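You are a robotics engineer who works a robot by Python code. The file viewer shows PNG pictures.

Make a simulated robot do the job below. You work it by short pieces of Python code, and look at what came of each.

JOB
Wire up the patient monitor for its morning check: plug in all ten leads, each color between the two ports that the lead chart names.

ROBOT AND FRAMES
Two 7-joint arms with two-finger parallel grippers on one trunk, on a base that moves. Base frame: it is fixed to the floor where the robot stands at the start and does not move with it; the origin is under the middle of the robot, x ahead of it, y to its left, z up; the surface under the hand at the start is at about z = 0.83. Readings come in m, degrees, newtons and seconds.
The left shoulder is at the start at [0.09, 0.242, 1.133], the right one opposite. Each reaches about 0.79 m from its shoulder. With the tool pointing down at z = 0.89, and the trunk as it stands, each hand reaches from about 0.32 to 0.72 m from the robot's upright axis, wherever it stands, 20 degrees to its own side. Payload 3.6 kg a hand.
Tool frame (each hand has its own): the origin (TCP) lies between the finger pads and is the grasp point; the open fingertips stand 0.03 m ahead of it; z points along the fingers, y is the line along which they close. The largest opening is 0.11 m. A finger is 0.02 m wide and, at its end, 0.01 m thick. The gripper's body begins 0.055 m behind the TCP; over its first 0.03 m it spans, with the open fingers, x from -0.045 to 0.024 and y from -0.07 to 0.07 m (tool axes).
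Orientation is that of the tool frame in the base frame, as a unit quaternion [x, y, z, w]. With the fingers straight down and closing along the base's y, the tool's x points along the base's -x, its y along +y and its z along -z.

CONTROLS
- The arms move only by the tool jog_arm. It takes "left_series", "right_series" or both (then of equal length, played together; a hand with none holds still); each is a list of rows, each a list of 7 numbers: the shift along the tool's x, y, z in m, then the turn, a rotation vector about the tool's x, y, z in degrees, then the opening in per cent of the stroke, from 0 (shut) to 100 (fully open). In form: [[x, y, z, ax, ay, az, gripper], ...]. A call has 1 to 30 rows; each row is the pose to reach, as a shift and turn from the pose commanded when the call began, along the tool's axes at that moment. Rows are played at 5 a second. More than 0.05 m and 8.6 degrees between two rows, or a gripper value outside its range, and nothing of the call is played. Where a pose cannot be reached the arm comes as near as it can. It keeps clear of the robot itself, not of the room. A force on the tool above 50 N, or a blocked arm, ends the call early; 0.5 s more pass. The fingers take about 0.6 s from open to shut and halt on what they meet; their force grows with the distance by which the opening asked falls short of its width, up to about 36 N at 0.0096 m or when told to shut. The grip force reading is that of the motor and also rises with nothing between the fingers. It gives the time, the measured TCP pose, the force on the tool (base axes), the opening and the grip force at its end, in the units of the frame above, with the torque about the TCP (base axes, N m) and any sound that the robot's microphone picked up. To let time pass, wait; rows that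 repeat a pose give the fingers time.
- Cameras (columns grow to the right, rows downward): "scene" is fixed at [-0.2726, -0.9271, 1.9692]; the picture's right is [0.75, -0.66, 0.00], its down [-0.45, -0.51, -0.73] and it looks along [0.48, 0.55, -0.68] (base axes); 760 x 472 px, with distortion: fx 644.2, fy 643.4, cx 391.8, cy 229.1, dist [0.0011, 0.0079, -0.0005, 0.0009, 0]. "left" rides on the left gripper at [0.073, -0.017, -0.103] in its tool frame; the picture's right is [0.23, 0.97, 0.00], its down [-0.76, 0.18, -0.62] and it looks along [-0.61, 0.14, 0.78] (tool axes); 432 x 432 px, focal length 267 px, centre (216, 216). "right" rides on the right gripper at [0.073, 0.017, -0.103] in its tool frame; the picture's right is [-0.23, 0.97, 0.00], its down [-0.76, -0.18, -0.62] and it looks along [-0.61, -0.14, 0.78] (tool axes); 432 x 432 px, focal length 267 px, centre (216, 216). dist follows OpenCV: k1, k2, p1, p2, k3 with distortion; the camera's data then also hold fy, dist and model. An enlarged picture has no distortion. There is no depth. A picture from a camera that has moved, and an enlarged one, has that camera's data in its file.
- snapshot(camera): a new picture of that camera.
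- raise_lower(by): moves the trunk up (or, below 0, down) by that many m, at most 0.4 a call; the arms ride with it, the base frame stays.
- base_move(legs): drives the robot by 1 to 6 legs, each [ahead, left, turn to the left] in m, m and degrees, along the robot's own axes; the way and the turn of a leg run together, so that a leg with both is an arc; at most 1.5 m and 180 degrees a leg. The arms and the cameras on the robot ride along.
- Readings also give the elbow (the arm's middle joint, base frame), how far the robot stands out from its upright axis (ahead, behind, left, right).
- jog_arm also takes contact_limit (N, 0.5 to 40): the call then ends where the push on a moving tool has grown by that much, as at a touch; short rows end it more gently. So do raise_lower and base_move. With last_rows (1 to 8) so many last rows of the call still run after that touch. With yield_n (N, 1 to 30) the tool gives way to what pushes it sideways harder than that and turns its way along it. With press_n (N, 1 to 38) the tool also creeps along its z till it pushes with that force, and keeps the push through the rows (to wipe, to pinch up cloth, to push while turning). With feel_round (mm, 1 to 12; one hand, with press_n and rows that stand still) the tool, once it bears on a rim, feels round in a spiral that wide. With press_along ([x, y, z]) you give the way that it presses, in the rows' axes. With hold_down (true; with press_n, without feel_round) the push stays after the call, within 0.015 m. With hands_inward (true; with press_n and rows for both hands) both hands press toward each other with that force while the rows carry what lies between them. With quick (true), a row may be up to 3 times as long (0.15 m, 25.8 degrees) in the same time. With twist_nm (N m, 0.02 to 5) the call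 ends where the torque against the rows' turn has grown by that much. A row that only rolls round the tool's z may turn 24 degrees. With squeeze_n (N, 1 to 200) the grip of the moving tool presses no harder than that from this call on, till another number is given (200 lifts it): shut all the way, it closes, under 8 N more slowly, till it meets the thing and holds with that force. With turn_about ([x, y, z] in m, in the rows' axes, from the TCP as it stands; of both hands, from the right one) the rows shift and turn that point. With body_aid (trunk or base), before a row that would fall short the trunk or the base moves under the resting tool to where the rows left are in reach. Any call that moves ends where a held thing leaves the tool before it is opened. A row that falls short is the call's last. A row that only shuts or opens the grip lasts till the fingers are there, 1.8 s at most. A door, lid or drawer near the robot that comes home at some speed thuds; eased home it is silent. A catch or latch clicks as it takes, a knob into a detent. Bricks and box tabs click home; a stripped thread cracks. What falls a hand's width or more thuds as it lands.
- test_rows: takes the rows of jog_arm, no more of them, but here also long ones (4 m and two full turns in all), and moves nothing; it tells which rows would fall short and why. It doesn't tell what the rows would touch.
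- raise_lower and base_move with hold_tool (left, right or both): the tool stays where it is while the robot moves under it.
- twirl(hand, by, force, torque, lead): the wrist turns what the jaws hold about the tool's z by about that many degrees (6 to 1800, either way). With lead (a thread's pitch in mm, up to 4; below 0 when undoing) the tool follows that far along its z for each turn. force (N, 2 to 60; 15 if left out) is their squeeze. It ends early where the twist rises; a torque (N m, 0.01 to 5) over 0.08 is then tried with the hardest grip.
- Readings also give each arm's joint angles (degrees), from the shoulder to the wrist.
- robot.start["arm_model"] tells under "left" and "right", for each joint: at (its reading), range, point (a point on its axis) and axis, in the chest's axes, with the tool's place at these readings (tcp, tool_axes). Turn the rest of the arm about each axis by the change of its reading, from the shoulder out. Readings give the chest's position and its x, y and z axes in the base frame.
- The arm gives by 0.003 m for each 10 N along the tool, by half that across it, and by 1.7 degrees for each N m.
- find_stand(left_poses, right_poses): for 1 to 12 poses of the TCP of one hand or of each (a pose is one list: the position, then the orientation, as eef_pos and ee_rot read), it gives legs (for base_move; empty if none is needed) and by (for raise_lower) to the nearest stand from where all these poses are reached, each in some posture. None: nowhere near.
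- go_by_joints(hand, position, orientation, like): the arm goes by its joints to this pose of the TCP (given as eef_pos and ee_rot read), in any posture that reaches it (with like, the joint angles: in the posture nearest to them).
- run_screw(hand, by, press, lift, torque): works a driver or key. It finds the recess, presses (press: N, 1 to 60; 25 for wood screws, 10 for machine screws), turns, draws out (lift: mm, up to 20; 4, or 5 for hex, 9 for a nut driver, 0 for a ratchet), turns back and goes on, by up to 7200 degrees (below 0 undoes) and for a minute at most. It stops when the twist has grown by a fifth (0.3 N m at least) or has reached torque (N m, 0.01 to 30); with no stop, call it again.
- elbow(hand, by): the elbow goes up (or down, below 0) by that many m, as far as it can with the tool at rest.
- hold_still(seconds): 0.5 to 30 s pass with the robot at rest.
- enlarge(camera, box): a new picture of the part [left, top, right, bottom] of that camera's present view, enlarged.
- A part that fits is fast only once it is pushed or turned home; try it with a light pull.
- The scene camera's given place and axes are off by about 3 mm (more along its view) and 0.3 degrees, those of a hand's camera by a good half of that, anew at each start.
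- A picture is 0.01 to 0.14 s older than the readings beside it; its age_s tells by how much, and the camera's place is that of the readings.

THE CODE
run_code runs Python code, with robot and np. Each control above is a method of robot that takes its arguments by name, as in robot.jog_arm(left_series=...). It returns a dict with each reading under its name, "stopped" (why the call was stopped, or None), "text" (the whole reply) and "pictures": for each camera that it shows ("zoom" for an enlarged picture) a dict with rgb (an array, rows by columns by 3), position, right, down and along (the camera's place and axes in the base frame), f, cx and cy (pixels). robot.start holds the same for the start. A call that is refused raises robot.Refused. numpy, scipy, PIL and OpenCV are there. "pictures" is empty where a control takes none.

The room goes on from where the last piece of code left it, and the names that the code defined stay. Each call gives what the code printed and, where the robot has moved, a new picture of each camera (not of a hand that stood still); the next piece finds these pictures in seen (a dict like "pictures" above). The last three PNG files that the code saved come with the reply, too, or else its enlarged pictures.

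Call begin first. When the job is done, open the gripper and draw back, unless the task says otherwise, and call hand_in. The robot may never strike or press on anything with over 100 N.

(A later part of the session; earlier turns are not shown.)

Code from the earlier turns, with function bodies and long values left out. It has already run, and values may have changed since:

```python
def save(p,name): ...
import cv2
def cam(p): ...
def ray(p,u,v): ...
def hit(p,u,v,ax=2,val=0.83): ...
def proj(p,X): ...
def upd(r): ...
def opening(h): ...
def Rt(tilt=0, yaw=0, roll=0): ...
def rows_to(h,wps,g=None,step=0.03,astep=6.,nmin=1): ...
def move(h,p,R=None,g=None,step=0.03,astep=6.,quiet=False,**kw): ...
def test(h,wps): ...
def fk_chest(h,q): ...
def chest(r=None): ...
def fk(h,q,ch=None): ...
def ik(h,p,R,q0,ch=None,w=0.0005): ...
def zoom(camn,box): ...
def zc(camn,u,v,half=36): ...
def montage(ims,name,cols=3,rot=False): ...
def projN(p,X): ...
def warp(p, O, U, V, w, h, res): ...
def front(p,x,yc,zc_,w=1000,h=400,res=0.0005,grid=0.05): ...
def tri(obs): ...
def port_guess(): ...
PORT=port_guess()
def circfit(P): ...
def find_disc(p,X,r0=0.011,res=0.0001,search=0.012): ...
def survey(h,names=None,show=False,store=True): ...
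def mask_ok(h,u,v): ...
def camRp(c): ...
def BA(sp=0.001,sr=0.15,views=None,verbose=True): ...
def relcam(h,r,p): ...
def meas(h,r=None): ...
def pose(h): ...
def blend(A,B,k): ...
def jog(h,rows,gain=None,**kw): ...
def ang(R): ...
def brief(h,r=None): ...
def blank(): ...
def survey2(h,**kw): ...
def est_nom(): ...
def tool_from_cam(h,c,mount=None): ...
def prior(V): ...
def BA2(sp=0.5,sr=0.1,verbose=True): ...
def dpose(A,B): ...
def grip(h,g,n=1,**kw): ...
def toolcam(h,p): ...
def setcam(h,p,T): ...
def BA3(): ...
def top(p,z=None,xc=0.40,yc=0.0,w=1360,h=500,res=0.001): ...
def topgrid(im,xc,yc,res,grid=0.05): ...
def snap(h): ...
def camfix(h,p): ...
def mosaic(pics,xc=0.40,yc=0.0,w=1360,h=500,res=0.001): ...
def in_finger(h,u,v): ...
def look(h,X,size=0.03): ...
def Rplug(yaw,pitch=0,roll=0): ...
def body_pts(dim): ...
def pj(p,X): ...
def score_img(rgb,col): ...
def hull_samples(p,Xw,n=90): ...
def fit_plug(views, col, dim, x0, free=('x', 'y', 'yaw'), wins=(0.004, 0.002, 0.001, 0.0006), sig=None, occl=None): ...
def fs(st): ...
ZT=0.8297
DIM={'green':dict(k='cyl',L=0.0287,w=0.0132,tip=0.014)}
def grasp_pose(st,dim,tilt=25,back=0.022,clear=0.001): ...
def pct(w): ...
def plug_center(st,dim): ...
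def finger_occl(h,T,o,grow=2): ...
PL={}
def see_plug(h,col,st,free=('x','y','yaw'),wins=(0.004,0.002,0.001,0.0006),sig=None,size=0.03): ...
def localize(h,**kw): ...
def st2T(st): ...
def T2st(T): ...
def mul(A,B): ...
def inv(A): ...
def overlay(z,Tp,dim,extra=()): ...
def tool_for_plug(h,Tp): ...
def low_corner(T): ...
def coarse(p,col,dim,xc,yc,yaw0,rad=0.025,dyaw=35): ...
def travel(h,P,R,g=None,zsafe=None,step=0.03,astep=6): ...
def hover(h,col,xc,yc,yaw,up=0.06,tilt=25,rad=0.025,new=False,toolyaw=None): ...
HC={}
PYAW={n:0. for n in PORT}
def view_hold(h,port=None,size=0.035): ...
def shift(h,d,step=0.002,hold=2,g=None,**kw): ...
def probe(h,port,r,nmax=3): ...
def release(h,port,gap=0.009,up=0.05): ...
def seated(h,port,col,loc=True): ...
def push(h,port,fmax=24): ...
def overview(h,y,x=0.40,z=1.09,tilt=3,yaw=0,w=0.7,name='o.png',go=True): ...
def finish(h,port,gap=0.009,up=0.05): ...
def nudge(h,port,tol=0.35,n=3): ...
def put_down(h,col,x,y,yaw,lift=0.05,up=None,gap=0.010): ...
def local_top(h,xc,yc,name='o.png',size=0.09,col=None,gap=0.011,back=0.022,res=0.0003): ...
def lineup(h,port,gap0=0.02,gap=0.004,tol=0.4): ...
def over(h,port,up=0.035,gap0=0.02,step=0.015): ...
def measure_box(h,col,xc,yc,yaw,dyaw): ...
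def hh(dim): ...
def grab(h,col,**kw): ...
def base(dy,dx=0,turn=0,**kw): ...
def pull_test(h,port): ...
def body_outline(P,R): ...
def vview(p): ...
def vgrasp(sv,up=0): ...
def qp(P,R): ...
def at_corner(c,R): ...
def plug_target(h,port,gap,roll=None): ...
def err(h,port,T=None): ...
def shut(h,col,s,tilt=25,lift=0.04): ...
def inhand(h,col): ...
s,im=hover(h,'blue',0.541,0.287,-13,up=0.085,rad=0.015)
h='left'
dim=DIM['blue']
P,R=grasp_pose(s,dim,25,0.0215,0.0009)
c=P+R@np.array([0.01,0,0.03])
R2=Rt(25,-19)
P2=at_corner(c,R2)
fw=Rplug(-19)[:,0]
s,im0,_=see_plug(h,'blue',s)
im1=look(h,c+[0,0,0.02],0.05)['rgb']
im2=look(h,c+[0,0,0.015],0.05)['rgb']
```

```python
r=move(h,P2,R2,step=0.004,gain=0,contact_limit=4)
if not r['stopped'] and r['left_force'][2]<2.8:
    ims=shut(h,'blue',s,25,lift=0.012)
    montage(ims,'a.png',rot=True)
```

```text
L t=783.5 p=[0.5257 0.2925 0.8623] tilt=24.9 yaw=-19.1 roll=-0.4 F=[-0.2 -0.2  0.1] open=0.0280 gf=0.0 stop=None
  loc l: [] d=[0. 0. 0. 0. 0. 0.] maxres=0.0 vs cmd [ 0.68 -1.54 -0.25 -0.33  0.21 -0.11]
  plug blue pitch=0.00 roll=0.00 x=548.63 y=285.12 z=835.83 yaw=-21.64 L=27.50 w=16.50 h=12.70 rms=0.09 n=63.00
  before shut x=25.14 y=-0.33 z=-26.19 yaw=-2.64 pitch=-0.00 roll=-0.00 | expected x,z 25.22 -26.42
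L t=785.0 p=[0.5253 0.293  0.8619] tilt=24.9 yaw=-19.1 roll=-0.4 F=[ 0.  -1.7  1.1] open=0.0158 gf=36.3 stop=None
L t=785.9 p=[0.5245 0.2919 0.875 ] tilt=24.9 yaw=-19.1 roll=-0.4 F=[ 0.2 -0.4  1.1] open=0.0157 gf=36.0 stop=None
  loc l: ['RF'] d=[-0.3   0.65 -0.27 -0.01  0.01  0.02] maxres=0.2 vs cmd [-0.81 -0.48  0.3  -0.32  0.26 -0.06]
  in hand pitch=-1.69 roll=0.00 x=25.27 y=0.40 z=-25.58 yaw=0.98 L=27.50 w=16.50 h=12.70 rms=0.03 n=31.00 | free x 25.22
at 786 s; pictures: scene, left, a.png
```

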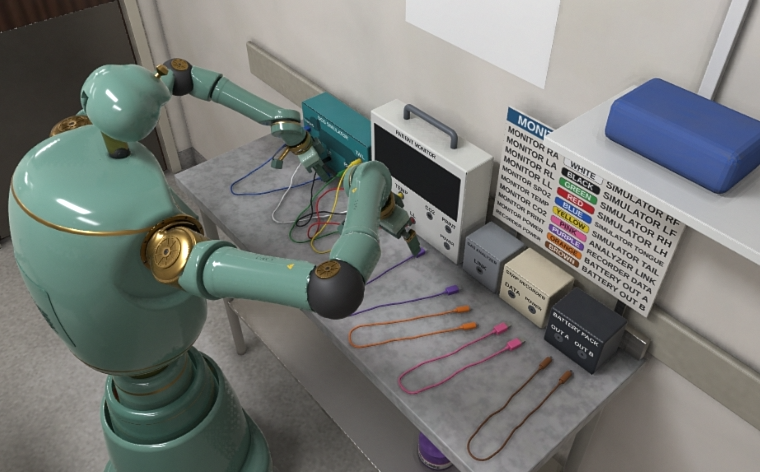

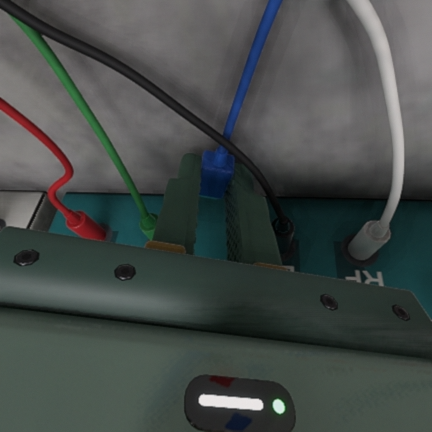

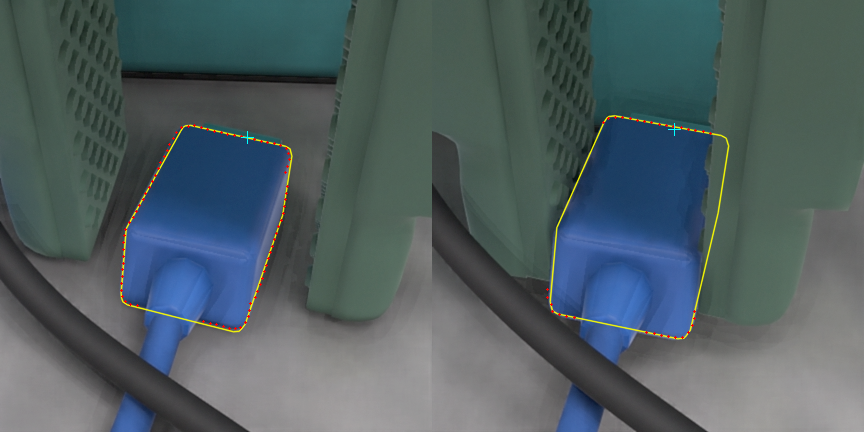

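```python
r=move(h,(0.526,0.284,0.915),Rt(25,-15),step=0.008,contact_limit=6)
r=move(h,(0.520,0.275,0.975),Rt(25,-5),step=0.010,contact_limit=6)
z=zoom('scene',[210,90,440,290]); montage([z['rgb']],'a.png')
```

```text
L t=788.5 p=[0.5258 0.2831 0.9145] tilt=25.0 yaw=-14.9 roll=0.1 F=[-1.1  0.1 -0.4] open=0.0157 gf=36.4 stop=None
L t=791.4 p=[0.5207 0.2745 0.9757] tilt=24.8 yaw=-5.1 roll=0.3 F=[ 1.5  0.8 -0.3] open=0.0157 gf=36.2 stop=None
at 792 s; pictures: scene, left, a.png
```

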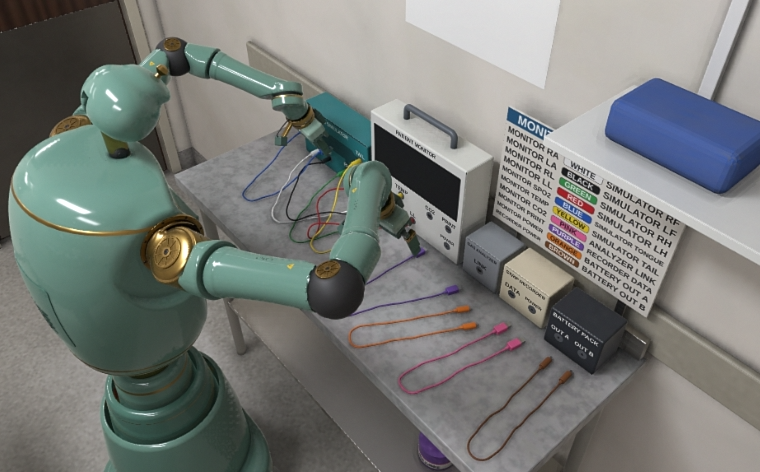

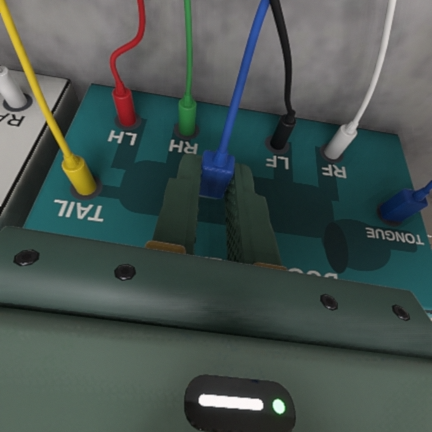

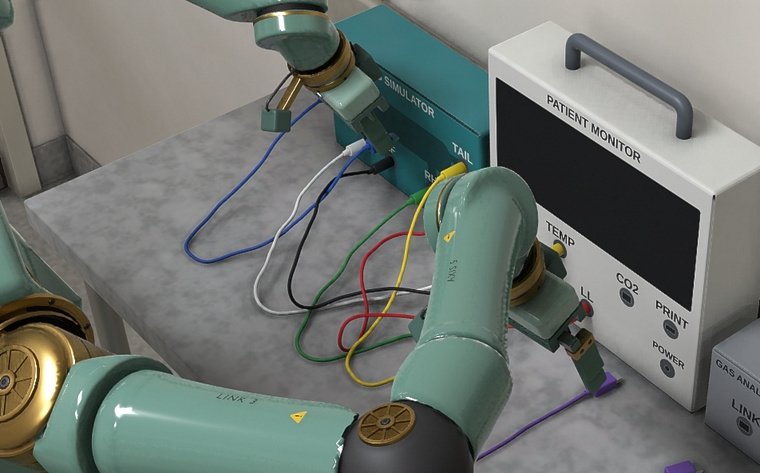

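```python
r=move(h,(0.50,0.26,1.01),Rt(25,0),step=0.010,contact_limit=6)
P,R=tool_for_plug(h,plug_target(h,'SPO2',0.02)); print(P)
P1,R1=tool_for_plug(h,plug_target(h,'SPO2',-0.016))
print(test(h,[(np.array([0.50,0.085,1.01]),Rt(25,0)),(P,R),(P1,R1)]))
r=base(-0.10,contact_limit=6)
z=zoom('scene',[210,90,440,290]); montage([z['rgb']],'a.png')
```

```text
L t=793.7 p=[0.4998 0.2584 1.0085] tilt=25.1 yaw=0.0 roll=0.1 F=[ 0.1 -0.1 -0.8] open=0.0157 gf=35.9 stop=None
[0.5282 0.0851 0.9486]
every row is in reach
base [-0.1012, 0.0636, 0.4] None
R t=796.7 p=[ 0.4007 -0.2586  1.0281] tilt=22.1 yaw=5.6 roll=0.1 F=[-0.1  0.  -0.2] open=0.1098 gf=0.2 stop=None
L t=796.7 p=[0.5006 0.1597 1.0094] tilt=25.1 yaw=0.0 roll=0.1 F=[-0.5  0.1 -0.2] open=0.0157 gf=35.9 stop=None
at 797 s; pictures: scene, right, left, a.png
```

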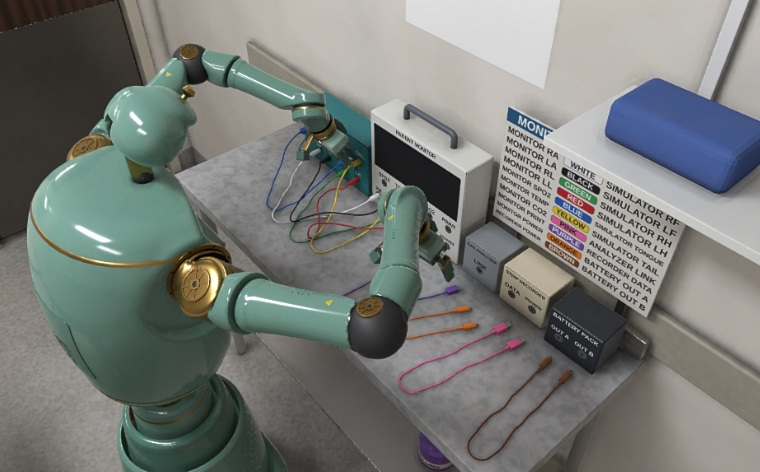

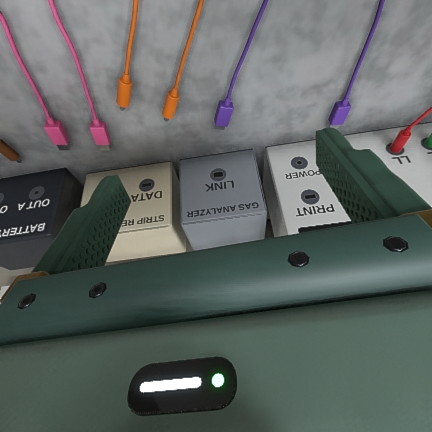

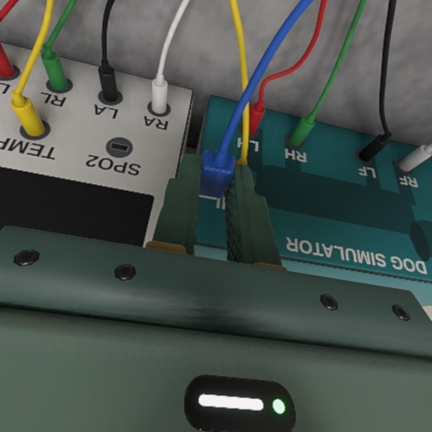

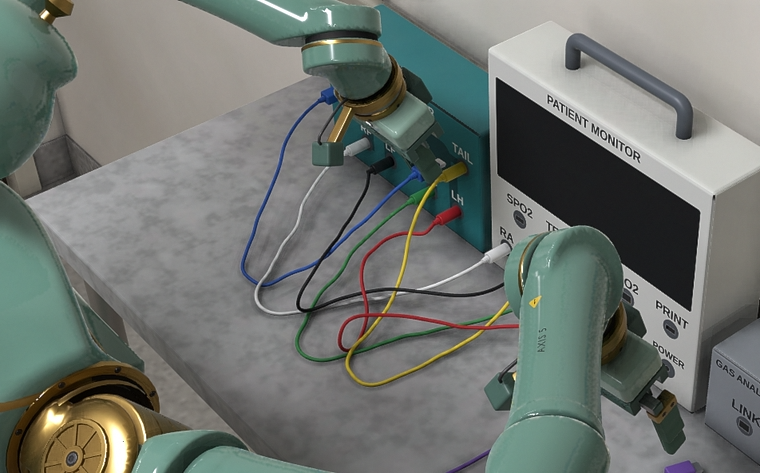

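```python
h='left'
r=move(h,(0.505,0.085,1.0),Rt(25,0),step=0.010,contact_limit=6)
localize(h); im=inhand(h,'blue')
over(h,'SPO2',up=0.02)
ims=lineup(h,'SPO2'); montage(ims,'a.png',rot=True)
```

```text
L t=800.2 p=[0.5063 0.0842 1.0009] tilt=25.1 yaw=0.0 roll=0.2 F=[ 0.9 -0.2  0.3] open=0.0157 gf=36.2 stop=None
  loc l: ['TEMP', 'TAIL', 'LA', 'RA', 'RL'] d=[-0.01 -0.04 -0.05 -0.03 -0.06  0.02] maxres=1.0 vs cmd [ 0.78 -0.05  0.43 -0.01 -0.05  0.07]
  in hand pitch=-1.61 roll=0.00 x=25.27 y=0.26 z=-25.56 yaw=0.31 L=27.50 w=16.50 h=12.70 rms=0.04 n=34.00 | free x 25.27
L t=801.7 p=[0.5281 0.0842 0.9683] tilt=26.6 yaw=-0.3 roll=-0.2 F=[-0.4  0.1  0.4] open=0.0157 gf=36.0 stop=None
L t=803.2 p=[0.5282 0.084  0.9484] tilt=26.6 yaw=-0.3 roll=-0.2 F=[-0.1 -0.4 -0.2] open=0.0157 gf=35.7 stop=None
  loc l: ['TEMP', 'LA', 'RL', 'LL', 'LH'] d=[ 0.19  0.   -0.11 -0.08 -0.01  0.11] maxres=1.1 vs cmd [ 0.21 -1.1  -0.09 -0.26 -0.01  0.2 ]
  in hand pitch=-1.55 roll=0.00 x=25.27 y=0.23 z=-25.56 yaw=0.26 L=27.50 w=16.50 h=12.70 rms=0.02 n=31.00 | free x 25.26
  err [-19.79  -1.12  -0.08   0.15   0.06  -0.25]
  loc l: ['TEMP', 'TAIL', 'LA', 'RA', 'RL'] d=[ 0.59  0.04 -0.24 -0.06 -0.06  0.04] maxres=0.8 vs cmd [ 0.03  0.22 -0.95  0.13 -0.3  -0.38]
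  err [-3.84  0.04 -0.77 -0.38  0.3   0.13]
  loc l: ['TEMP', 'TAIL', 'LA', 'RL', 'LL'] d=[ 0.53  0.67  0.47 -0.04 -0.04  0.04] maxres=0.8 vs cmd [-0.16 -0.32  0.3   0.01  0.01  0.03]
  err [-4.   -0.28  0.06 -0.35  0.29  0.14]
L t=806.4 p=[0.5431 0.084  0.9486] tilt=26.8 yaw=-0.7 roll=0.2 F=[ 0.1  0.2 -0.6] open=0.0157 gf=36.1 stop=None
at 806 s; pictures: scene, left, a.png
```

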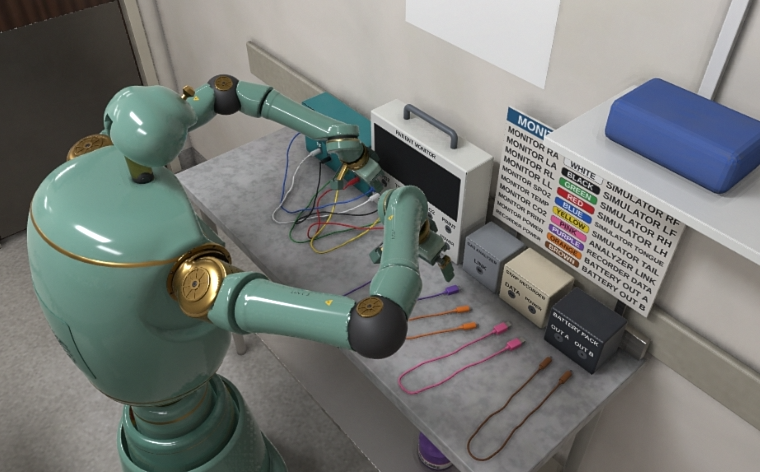

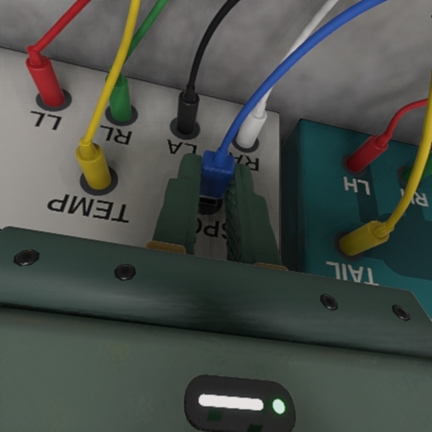

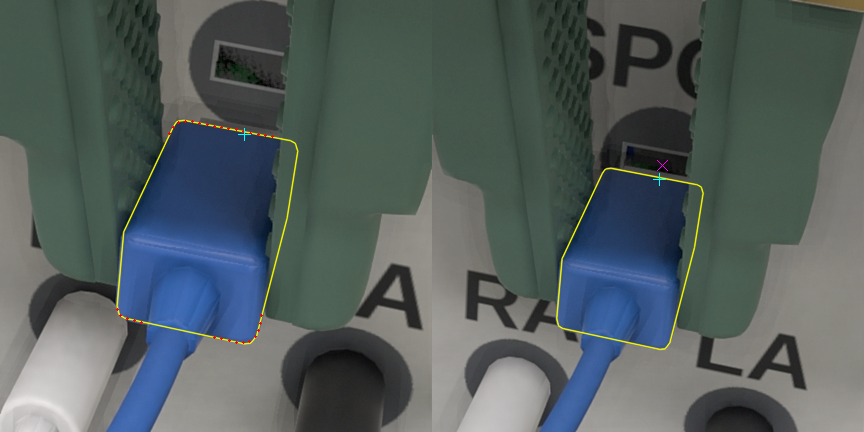

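```python
ok=finish('left','SPO2',gap=0.01); print(ok)
```

```text
F [-4.7, 0.4, 1.7] cmd 4.0 true [ 1.85  0.15  0.51 -0.26 -0.12  0.12] 3 None
RIM?
  loc l: ['TEMP', 'TAIL', 'LA', 'RA', 'RL'] d=[-0.27  0.63 -0.05 -0.08 -0.04  0.06] maxres=0.8 vs cmd [-0.29  0.4   0.07  0.05  0.17 -0.  ]
False
at 810 s; pictures: scene, a.png
```

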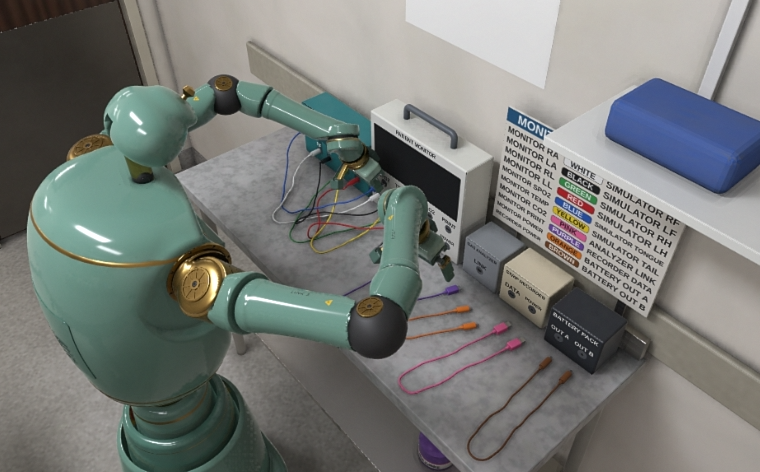

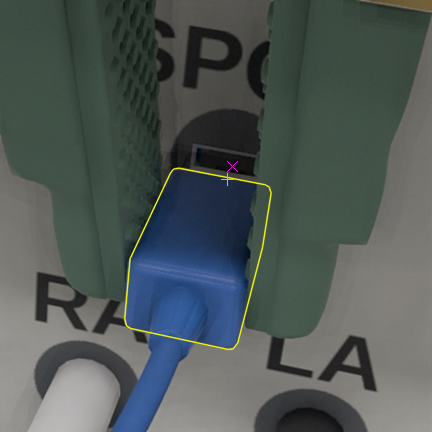

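```python
h='left'; port='SPO2'
localize(h); im=inhand(h,'blue'); print(err(h,port)); nudge(h,port,0.3)
ax=Rplug(PYAW[port])[:,0]
d0=err(h,port)[0]*1e-3
r=shift(h,ax*(0.001-d0),contact_limit=7); e=probe(h,port,r)
for k in range(3):
    r=shift(h,ax*0.0018,step=0.0015,contact_limit=10); e=probe(h,port,r)
montage([im,view_hold(h,port)],'a.png',rot=True)
```

```text
  loc l: ['TEMP', 'TAIL', 'LA', 'RA', 'RL'] d=[-0.28  0.64 -0.02 -0.07 -0.04  0.07] maxres=0.8 vs cmd [-0.31  0.35  0.05  0.05  0.17 -0.  ]
  in hand pitch=-1.61 roll=0.00 x=25.27 y=0.24 z=-25.58 yaw=0.15 L=27.50 w=16.50 h=12.70 rms=0.05 n=33.00 | free x 25.26
[-3.38  0.08 -0.02 -0.46  0.06  0.19]
  F [-1.4, 0.4, 0.0] cmd 1.0 true [ 0.79  0.09  0.45 -0.41 -0.06  0.2 ] 3 None
  F [-4.0, 0.9, -0.8] cmd 2.8 true [ 1.43  0.11  0.52 -0.47 -0.23  0.12] 3 None
  F [-6.3, 0.3, -0.8] cmd 4.6 true [ 2.72 -0.1   0.52 -0.47 -0.43  0.14] 3 None
  F [-8.5, -0.1, 1.1] cmd 6.4 true [ 3.25 -0.16  0.49 -0.43 -0.36  0.18] 3 None
at 815 s; pictures: scene, left, a.png
```

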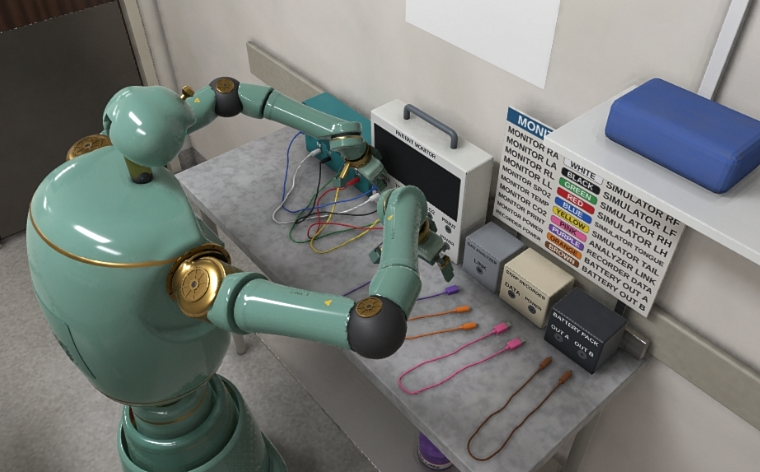

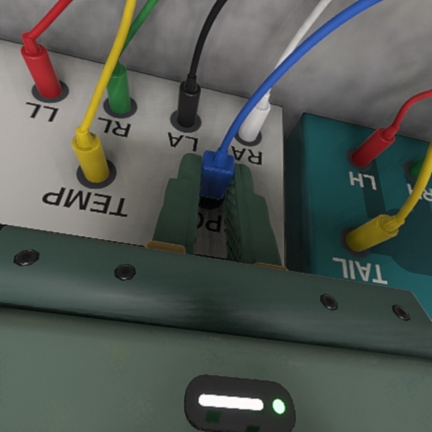

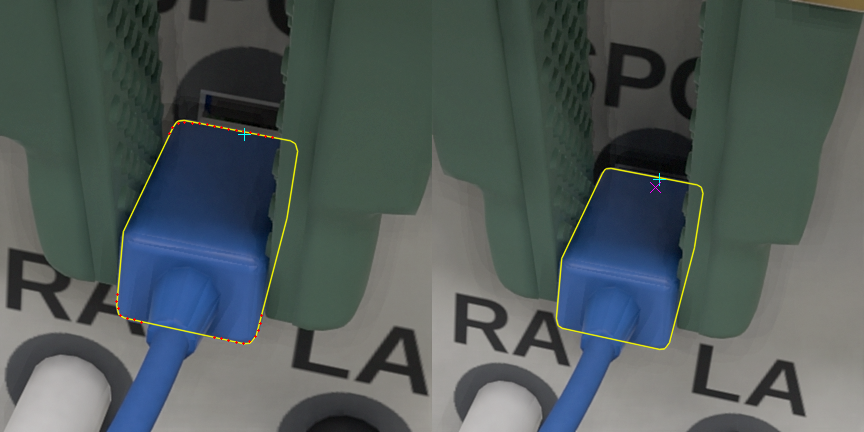

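```python
def push_on(h,port,fmax=22):
    dim=DIM[HC[h]['col']]; ax=Rplug(PYAW[port])[:,0]; snapped=False; hist=[]
    for k in range(14):
        r=shift(h,ax*0.002,step=0.0015,contact_limit=14); e=probe(h,port,r); F=-np.array(r[h+'_force'])@ax; hist.append((e[0],F))
        snapped|=('snap' in r['text'] or 'click' in r['text'])
        if r['stopped']: print('stopped'); return False
        if len(hist)>1 and F>12 and abs(hist[-1][0]-hist[-2][0])<0.25 and (snapped or e[0]>dim['tip']*1e3-0.7): break
        if F>fmax: print('force high'); break
    print('depth',e[0],'F',F,'snap',snapped)
    HC[h]['depth']=e[0]
    back=(err(h,port)[0]-e[0]-0.3)*1e-3
    r=shift(h,-ax*back); probe(h,port,r)
    return snapped
def finish_on(h,port,gap=0.009,up=0.05,fmax=22):
    ok=push_on(h,port,fmax)
    if ok: ok=pull_test(h,port)
    if ok: im=release(h,port,gap,up)
    else: localize(h,setcmd=False); im=view_hold(h,port)
    montage([im],'a.png',rot=True); return ok
print(finish_on('left','SPO2',gap=0.01))
```

```text
F [-10.7, 1.4, 0.6] cmd 8.4 true [ 4.24 -0.26  0.46 -0.36 -0.55  0.21] 3 None
  > heard: snap
  F [-8.7, 0.8, 0.2] cmd 10.4 true [ 6.82 -0.19  0.63 -0.54 -0.46  0.11] 3 None
  F [-9.6, 1.4, 1.1] cmd 12.4 true [ 8.39 -0.27  0.58 -0.37 -0.55  0.2 ] 3 None
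  F [-13.6, 2.4, 0.9] cmd 14.4 true [ 8.52 -0.23  0.58 -0.18 -1.    0.23] 3 None
depth 8.52 F 13.6 snap True
  F [-2.6, 0.6, 0.2] cmd 8.82 true [ 8.48 -0.23  0.65 -0.35 -0.25  0.25] 3 None
  F [4.0, -2.0, 1.2] cmd 6.82 true [ 8.43 -0.25  0.63 -0.4   0.24  0.21] 3 None
  F [-10.3, 2.2, 1.5] cmd 13.32 true [ 8.48 -0.25  0.58 -0.22 -0.62  0.31] 3 None
  F [-4.1, -0.8, 0.9] cmd 9.32 true [ 8.52 -0.25  0.59 -0.32 -0.27  0.26] 3 None
pull ok True
L t=824.1 p=[0.557  0.0836 0.9493] tilt=26.2 yaw=-0.5 roll=0.2 F=[-0.1  1.1 -0.2] open=0.0267 gf=0.1 stop=None
L t=826.1 p=[0.5364 0.0856 0.9999] tilt=26.2 yaw=-0.5 roll=0.2 F=[0.1 0.1 0.7] open=0.0267 gf=0.1 stop=None
  loc l: ['SPO2', 'TEMP', 'TAIL', 'LA', 'RA'] d=[ 1.04  0.4  -0.12 -0.04 -0.13  0.07] maxres=1.1 vs cmd [ 0.72 -0.37  0.37  0.06  0.3   0.1 ]
  seated SPO2 blue front-port mm [-0.67 -0.14  0.  ] pitch=0.48 roll=0.00 x=583.04 y=84.92 z=924.61 yaw=-0.14 L=27.50 w=16.50 h=12.70 rms=0.07 n=63.00
True
at 827 s; pictures: scene, left, a.png
```

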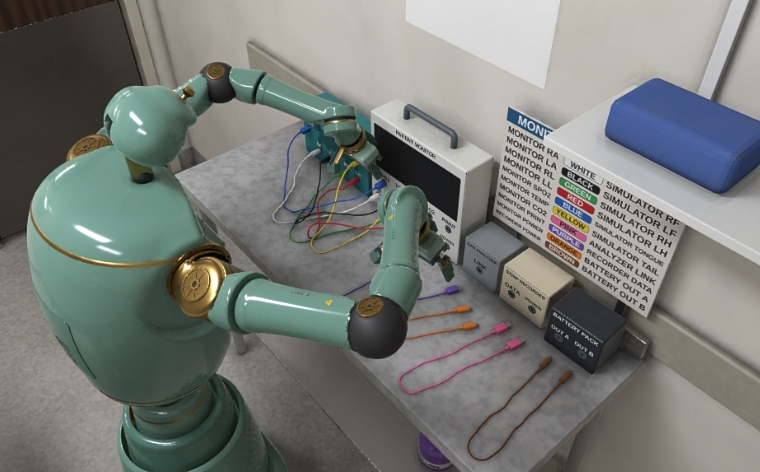

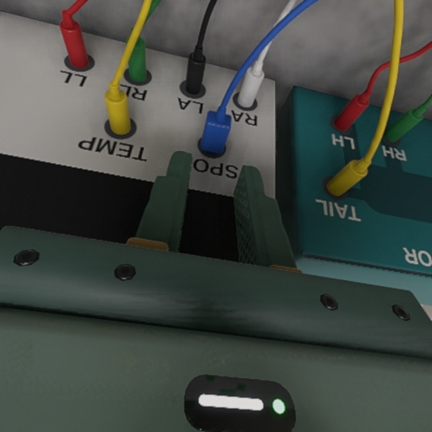

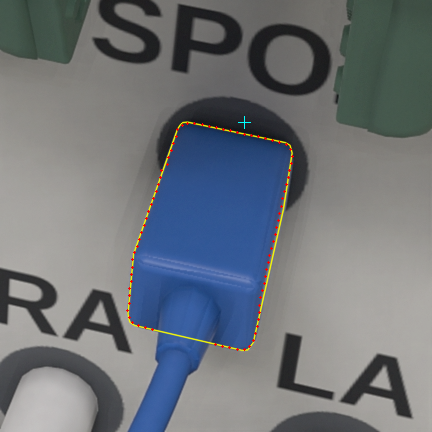

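```python
travel('left',(0.45,0.10,1.05),Rt(22,0))
travel('left',(0.38,0.28,1.08),Rt(20,0),g=60)
base(-0.16)
p=overview('right',-0.37,x=0.38,z=1.1,tilt=3,w=0.72)
```

```text
L t=827.9 p=[0.4488 0.0991 1.0509] tilt=22.1 yaw=-0.1 roll=-0.1 F=[0.7 0.  0. ] open=0.0267 gf=0.1 stop=None
L t=829.9 p=[0.379  0.2803 1.0798] tilt=20.0 yaw=-0.1 roll=-0.1 F=[0.4 0.5 0.4] open=0.0661 gf=0.0 stop=None
base [-0.0979, -0.0939, 0.2] None
R t=832.2 p=[ 0.4034 -0.421   1.0286] tilt=21.9 yaw=5.5 roll=0.1 F=[-0.2 -0.1 -0.7] open=0.1098 gf=0.2 stop=None
L t=832.2 p=[0.38   0.1183 1.0807] tilt=20.0 yaw=-0.2 roll=-0.1 F=[ 0.7 -0.1  0.8] open=0.0661 gf=0.0 stop=None
R t=833.6 p=[ 0.3784 -0.3689  1.1006] tilt=3.2 yaw=-0.0 roll=-0.2 F=[ 0.3 -0.2 -0.2] open=0.1098 gf=0.1 stop=None
at 834 s; pictures: scene, right, left, o.png
```

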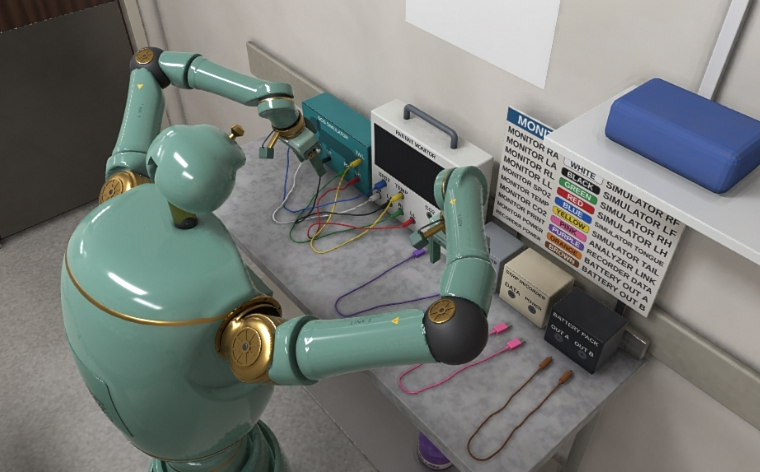

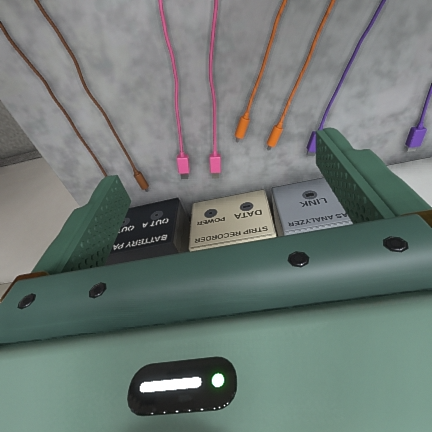

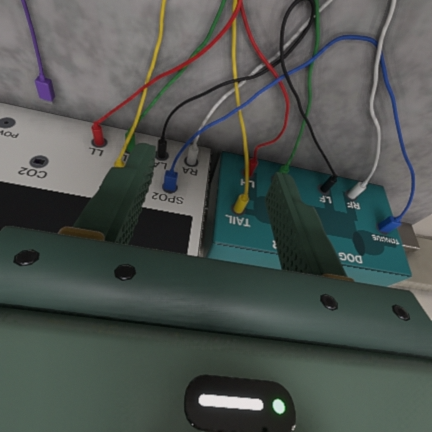

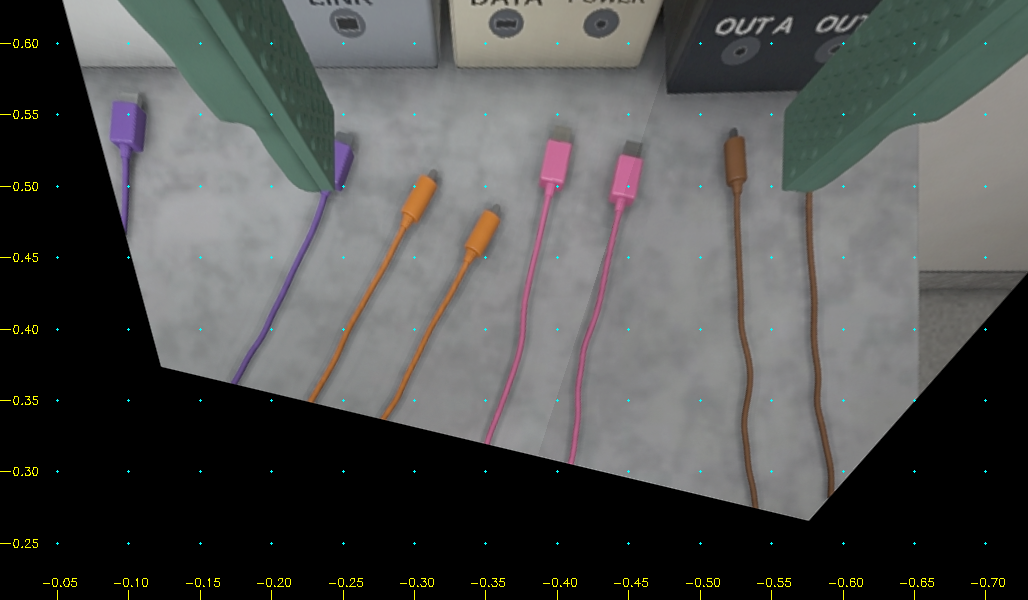

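```python
h='right'
ims=[]
travel(h,(0.50,-0.42,0.935),Rt(35,0),g=60); localize(h)
for pt in ('DATA','RPOWER','OUTA'): ims.append(look(h,PORT[pt],0.016)['rgb'])
for X in ((0.525,-0.40,ZT+0.006),(0.517,-0.45,ZT+0.006)): ims.append(look(h,X,0.025)['rgb'])
ims.append(look(h,PORT['OUTB'],0.016)['rgb'])
travel(h,(0.50,-0.22,0.945),Rt(35,0),g=60); localize(h)
for pt in ('LINK','POWER'): ims.append(look(h,PORT[pt],0.016)['rgb'])
montage([(255*(np.asarray(a)/255.)**0.7) for a in ims],'a.png',rot=True,cols=4)
```

```text
R t=836.2 p=[ 0.4992 -0.4198  0.9363] tilt=34.8 yaw=0.1 roll=-0.0 F=[ 0.7  0.1 -1. ] open=0.0663 gf=0.1 stop=None
  loc r: ['RPOWER', 'OUTA', 'OUTB'] d=[-0.18 -0.29 -0.71  0.01  0.02 -0.01] maxres=1.0 vs cmd [-0.24  0.83  0.17  0.07  0.12  0.1 ]
R t=838.6 p=[ 0.5011 -0.2209  0.9448] tilt=34.8 yaw=-0.0 roll=0.0 F=[ 0.9 -0.4 -0.2] open=0.0663 gf=0.1 stop=None
  loc r: ['POWER', 'CO2', 'LINK', 'DATA', 'RPOWER'] d=[-1.11 -0.52 -0.41  0.03 -0.05  0.06] maxres=1.7 vs cmd [ 0.03 -0.32 -0.39  0.09  0.09  0.22]
at 839 s; pictures: scene, right, a.png
```

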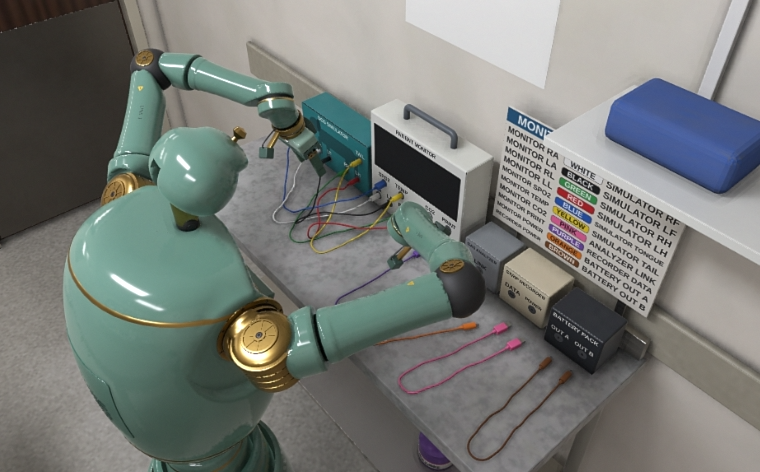

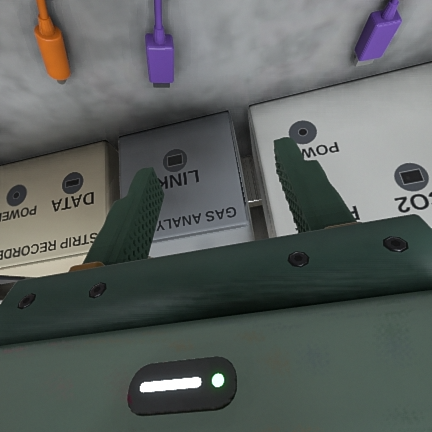

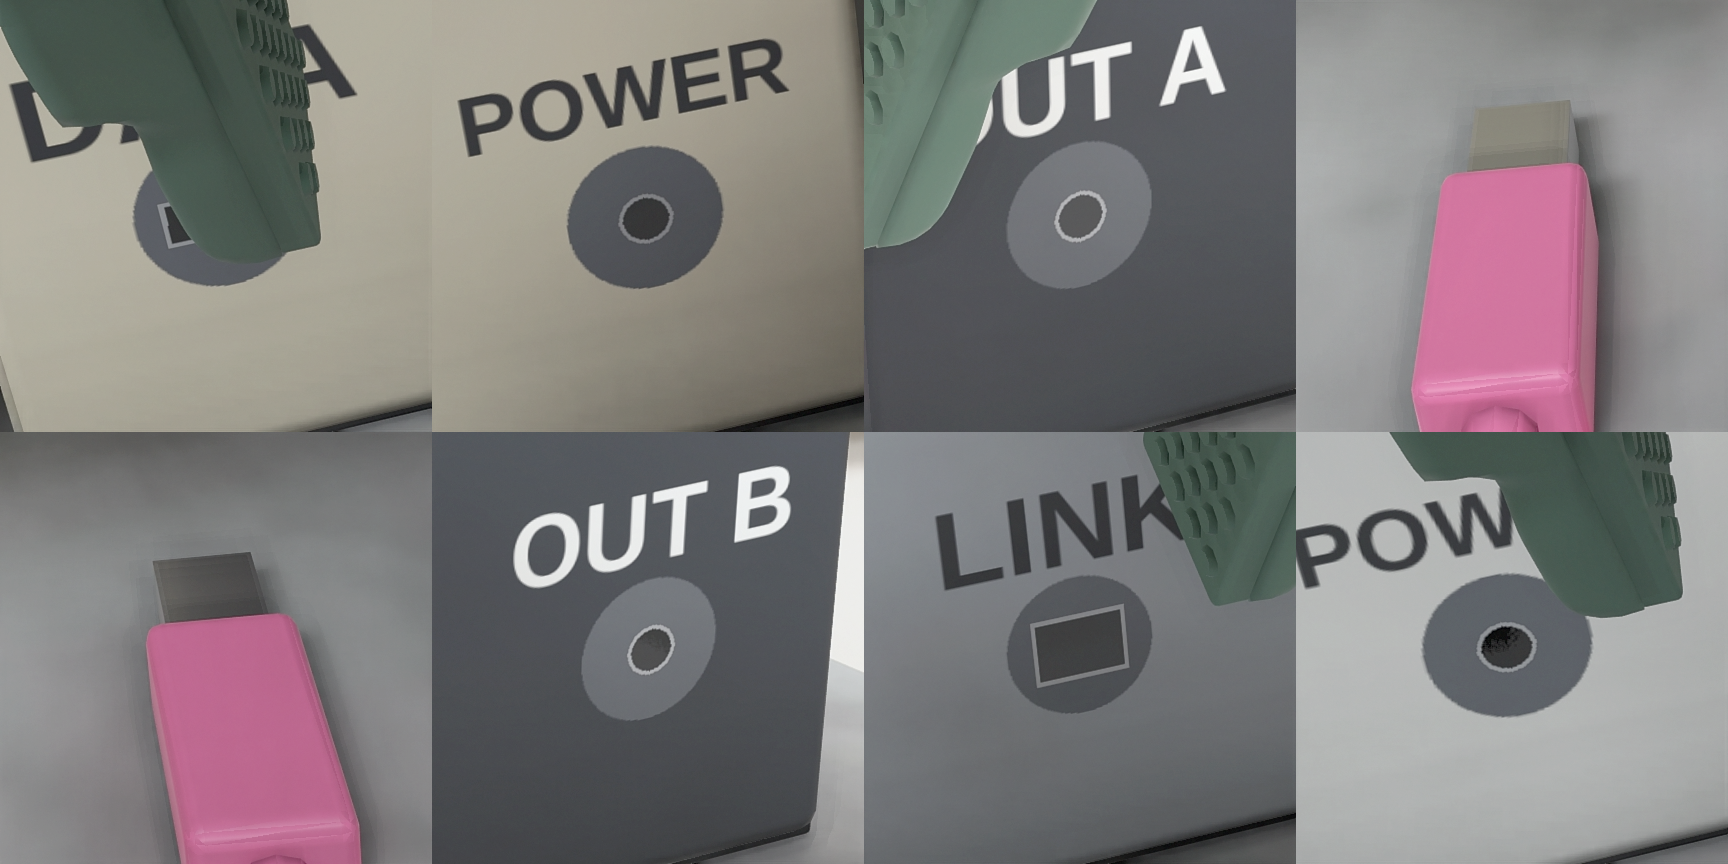

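```python
DIM['brown']=dict(k='cyl',L=0.029,w=0.014,tip=0.010)
DIM['orange']=dict(k='cyl',L=0.029,w=0.014,tip=0.010)
DIM['pink']=dict(k='box',L=0.029,w=0.017,h=0.014,hz=0.014,tip=0.012,dz=0.0)
h='right'
travel(h,(0.47,-0.35,0.97),Rt(25,0),g=30)
base(-0.12)
s,im=hover(h,'brown',0.52,-0.573,0,rad=0.015,new=True)
print(fs(s),DIM['brown'])
Rp=Rplug(s['yaw']); z=look(h,plug_center(s,DIM['brown'])+[0.005,0,0],0.032)
w_=warp(z,np.array([s['x'],s['y'],s['z']]),-Rp[:,1],-Rp[:,0],432,432,0.0001)[::-1,::-1].copy()
for k in range(-20,21,5): cv2.line(w_,(216+k*10,0),(216+k*10,10),(255,255,0)); cv2.line(w_,(0,216+k*10),(10,216+k*10),(255,255,0))
montage([im,255*(w_/255.)**0.6],'a.png',rot=True)
```

```text
R t=840.7 p=[ 0.4692 -0.3491  0.9686] tilt=25.3 yaw=-0.2 roll=-0.1 F=[ 0.4  0.  -0.5] open=0.0335 gf=0.1 stop=None
base [-0.0963, -0.2146, 0.2] None
R t=842.8 p=[ 0.4686 -0.4711  0.9701] tilt=25.2 yaw=-0.6 roll=-0.1 F=[-0.8 -0.1  0.4] open=0.0335 gf=0.2 stop=None
L t=842.8 p=[ 0.3827 -0.0035  1.0795] tilt=19.9 yaw=-0.4 roll=-0.1 F=[-0.4  0.7  0. ] open=0.0661 gf=0.2 stop=None
R t=844.0 p=[ 0.5091 -0.5734  0.9209] tilt=25.0 yaw=-0.0 roll=0.0 F=[ 0.5  1.  -0.5] open=0.0265 gf=0.0 stop=None
  loc r: ['OUTB', 'OUTA'] d=[ 0.11 -0.93 -0.56 -0.04  0.01 -0.02] maxres=1.4 vs cmd [ 0.93 -0.69 -1.25  0.03 -0.08 -0.02]
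  plug brown pitch=0.00 roll=0.00 x=532.27 y=-572.35 z=836.70 yaw=4.02 L=28.47 w=13.19 rms=0.04 n=80.00
  plug brown pitch=0.00 roll=0.00 x=532.63 y=-572.43 z=836.29 yaw=3.90 L=28.56 w=13.21 rms=0.05 n=80.00
  plug brown pitch=0.00 roll=0.00 x=532.63 y=-572.41 z=836.31 yaw=4.02 L=28.56 w=13.21 rms=0.05 n=80.00
pitch=0.00 roll=0.00 x=532.63 y=-572.41 z=836.31 yaw=4.02 L=28.56 w=13.21 rms=0.05 n=80.00 {'k': 'cyl', 'L': np.float64(0.028564053745169266), 'w': np.float64(0.013213181412550595), 'tip': 0.01}
at 844 s; pictures: scene, right, left, a.png
```

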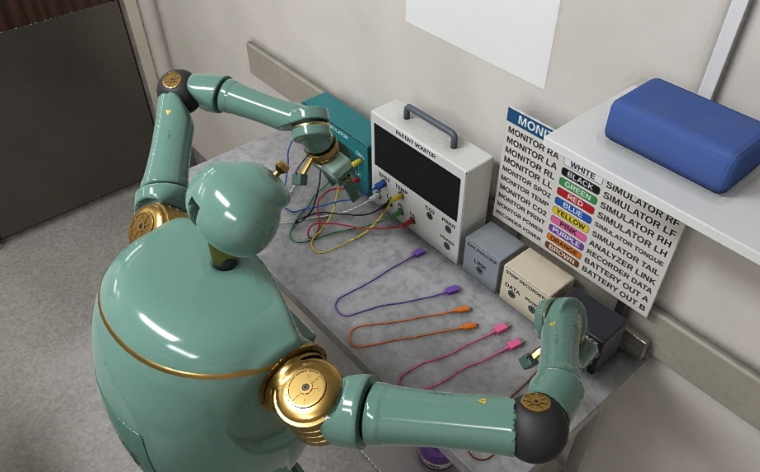

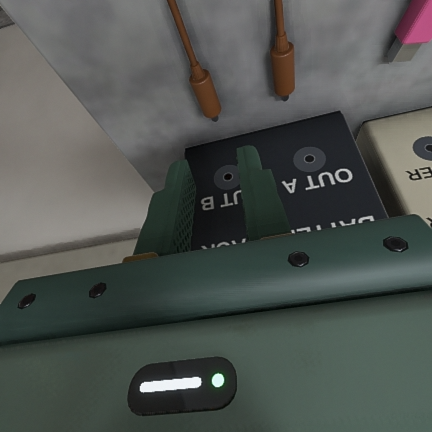

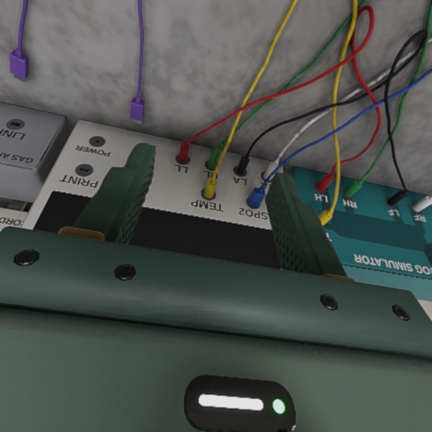

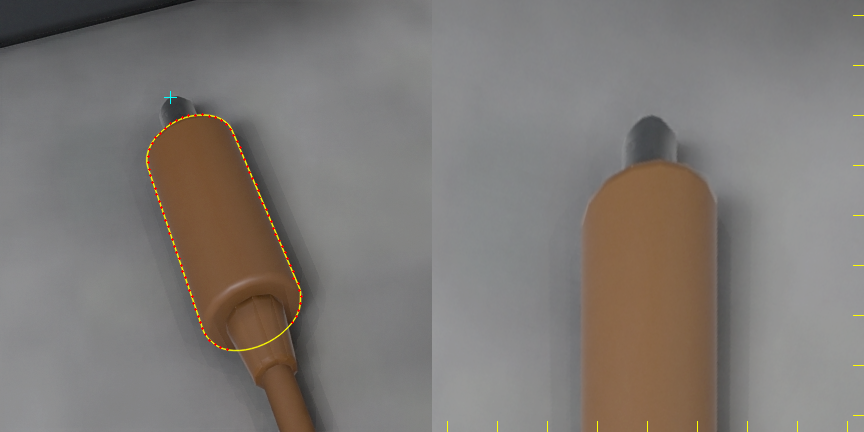

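```python
DIM['brown']['tip']=0.0095; DIM['orange']['tip']=0.0095
ims=grab(h,'brown',lift=0.03)
ims+=lineup(h,'OUTB'); montage(ims,'a.png',rot=True,cols=4)
```

```text
R t=847.0 p=[ 0.5071 -0.5729  0.8632] tilt=24.8 yaw=4.0 roll=0.1 F=[-0.2  0.1  0.2] open=0.0246 gf=0.1 stop=None
  loc r: [] d=[0. 0. 0. 0. 0. 0.] maxres=0.0 vs cmd [-0.49  1.52  0.91 -0.01  0.15  0.02]
  plug brown pitch=0.00 roll=0.00 x=532.61 y=-572.35 z=835.75 yaw=4.08 L=28.56 w=13.21 rms=0.10 n=74.00
  before shut x=25.60 y=0.06 z=-26.66 yaw=0.06 pitch=-0.00 roll=0.00 | expected x,z 25.62 -26.11
R t=848.5 p=[ 0.5076 -0.5728  0.863 ] tilt=24.8 yaw=4.0 roll=0.1 F=[ 0.  -0.1  0.8] open=0.0115 gf=35.9 stop=None
R t=849.5 p=[ 0.5067 -0.5727  0.8935] tilt=24.8 yaw=4.0 roll=0.1 F=[ 0.  -0.4 -0.4] open=0.0115 gf=36.0 stop=None
  loc r: ['OUTA'] d=[ 0.74 -1.14 -0.39 -0.02  0.   -0.04] maxres=1.2 vs cmd [ 0.83 -0.22 -0.17 -0.02  0.06 -0.07]
  in hand pitch=-0.16 roll=0.00 x=25.45 y=-0.15 z=-26.47 yaw=-0.08 L=28.56 w=13.21 rms=0.06 n=27.00 | free x 25.5
R t=850.9 p=[ 0.5115 -0.5718  0.8934] tilt=25.3 yaw=1.8 roll=0.1 F=[ 0.2  0.2 -0.3] open=0.0115 gf=36.6 stop=None
  loc r: ['OUTA'] d=[ 0.21 -1.29 -0.9  -0.03  0.01 -0.03] maxres=0.7 vs cmd [-0.31 -0.49 -0.1   0.06 -0.12  0.22]
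  in hand pitch=-0.16 roll=-0.00 x=25.45 y=-0.18 z=-26.49 yaw=-0.09 L=28.56 w=13.21 rms=0.05 n=26.00 | free x 25.46
  err [-20.27  -0.34  -0.05   0.21   0.13   0.06]
  loc r: ['OUTA'] d=[ 0.74 -0.98 -0.61 -0.02  0.   -0.03] maxres=1.4 vs cmd [-0.53  0.1   0.06  0.13 -0.09  0.32]
  err [-4.48  0.37  0.11  0.32  0.09  0.13]
R t=852.8 p=[ 0.5274 -0.5712  0.8958] tilt=25.3 yaw=1.9 roll=0.2 F=[-0.1  1.  -0.2] open=0.0115 gf=35.9 stop=None
at 853 s; pictures: scene, right, a.png
```

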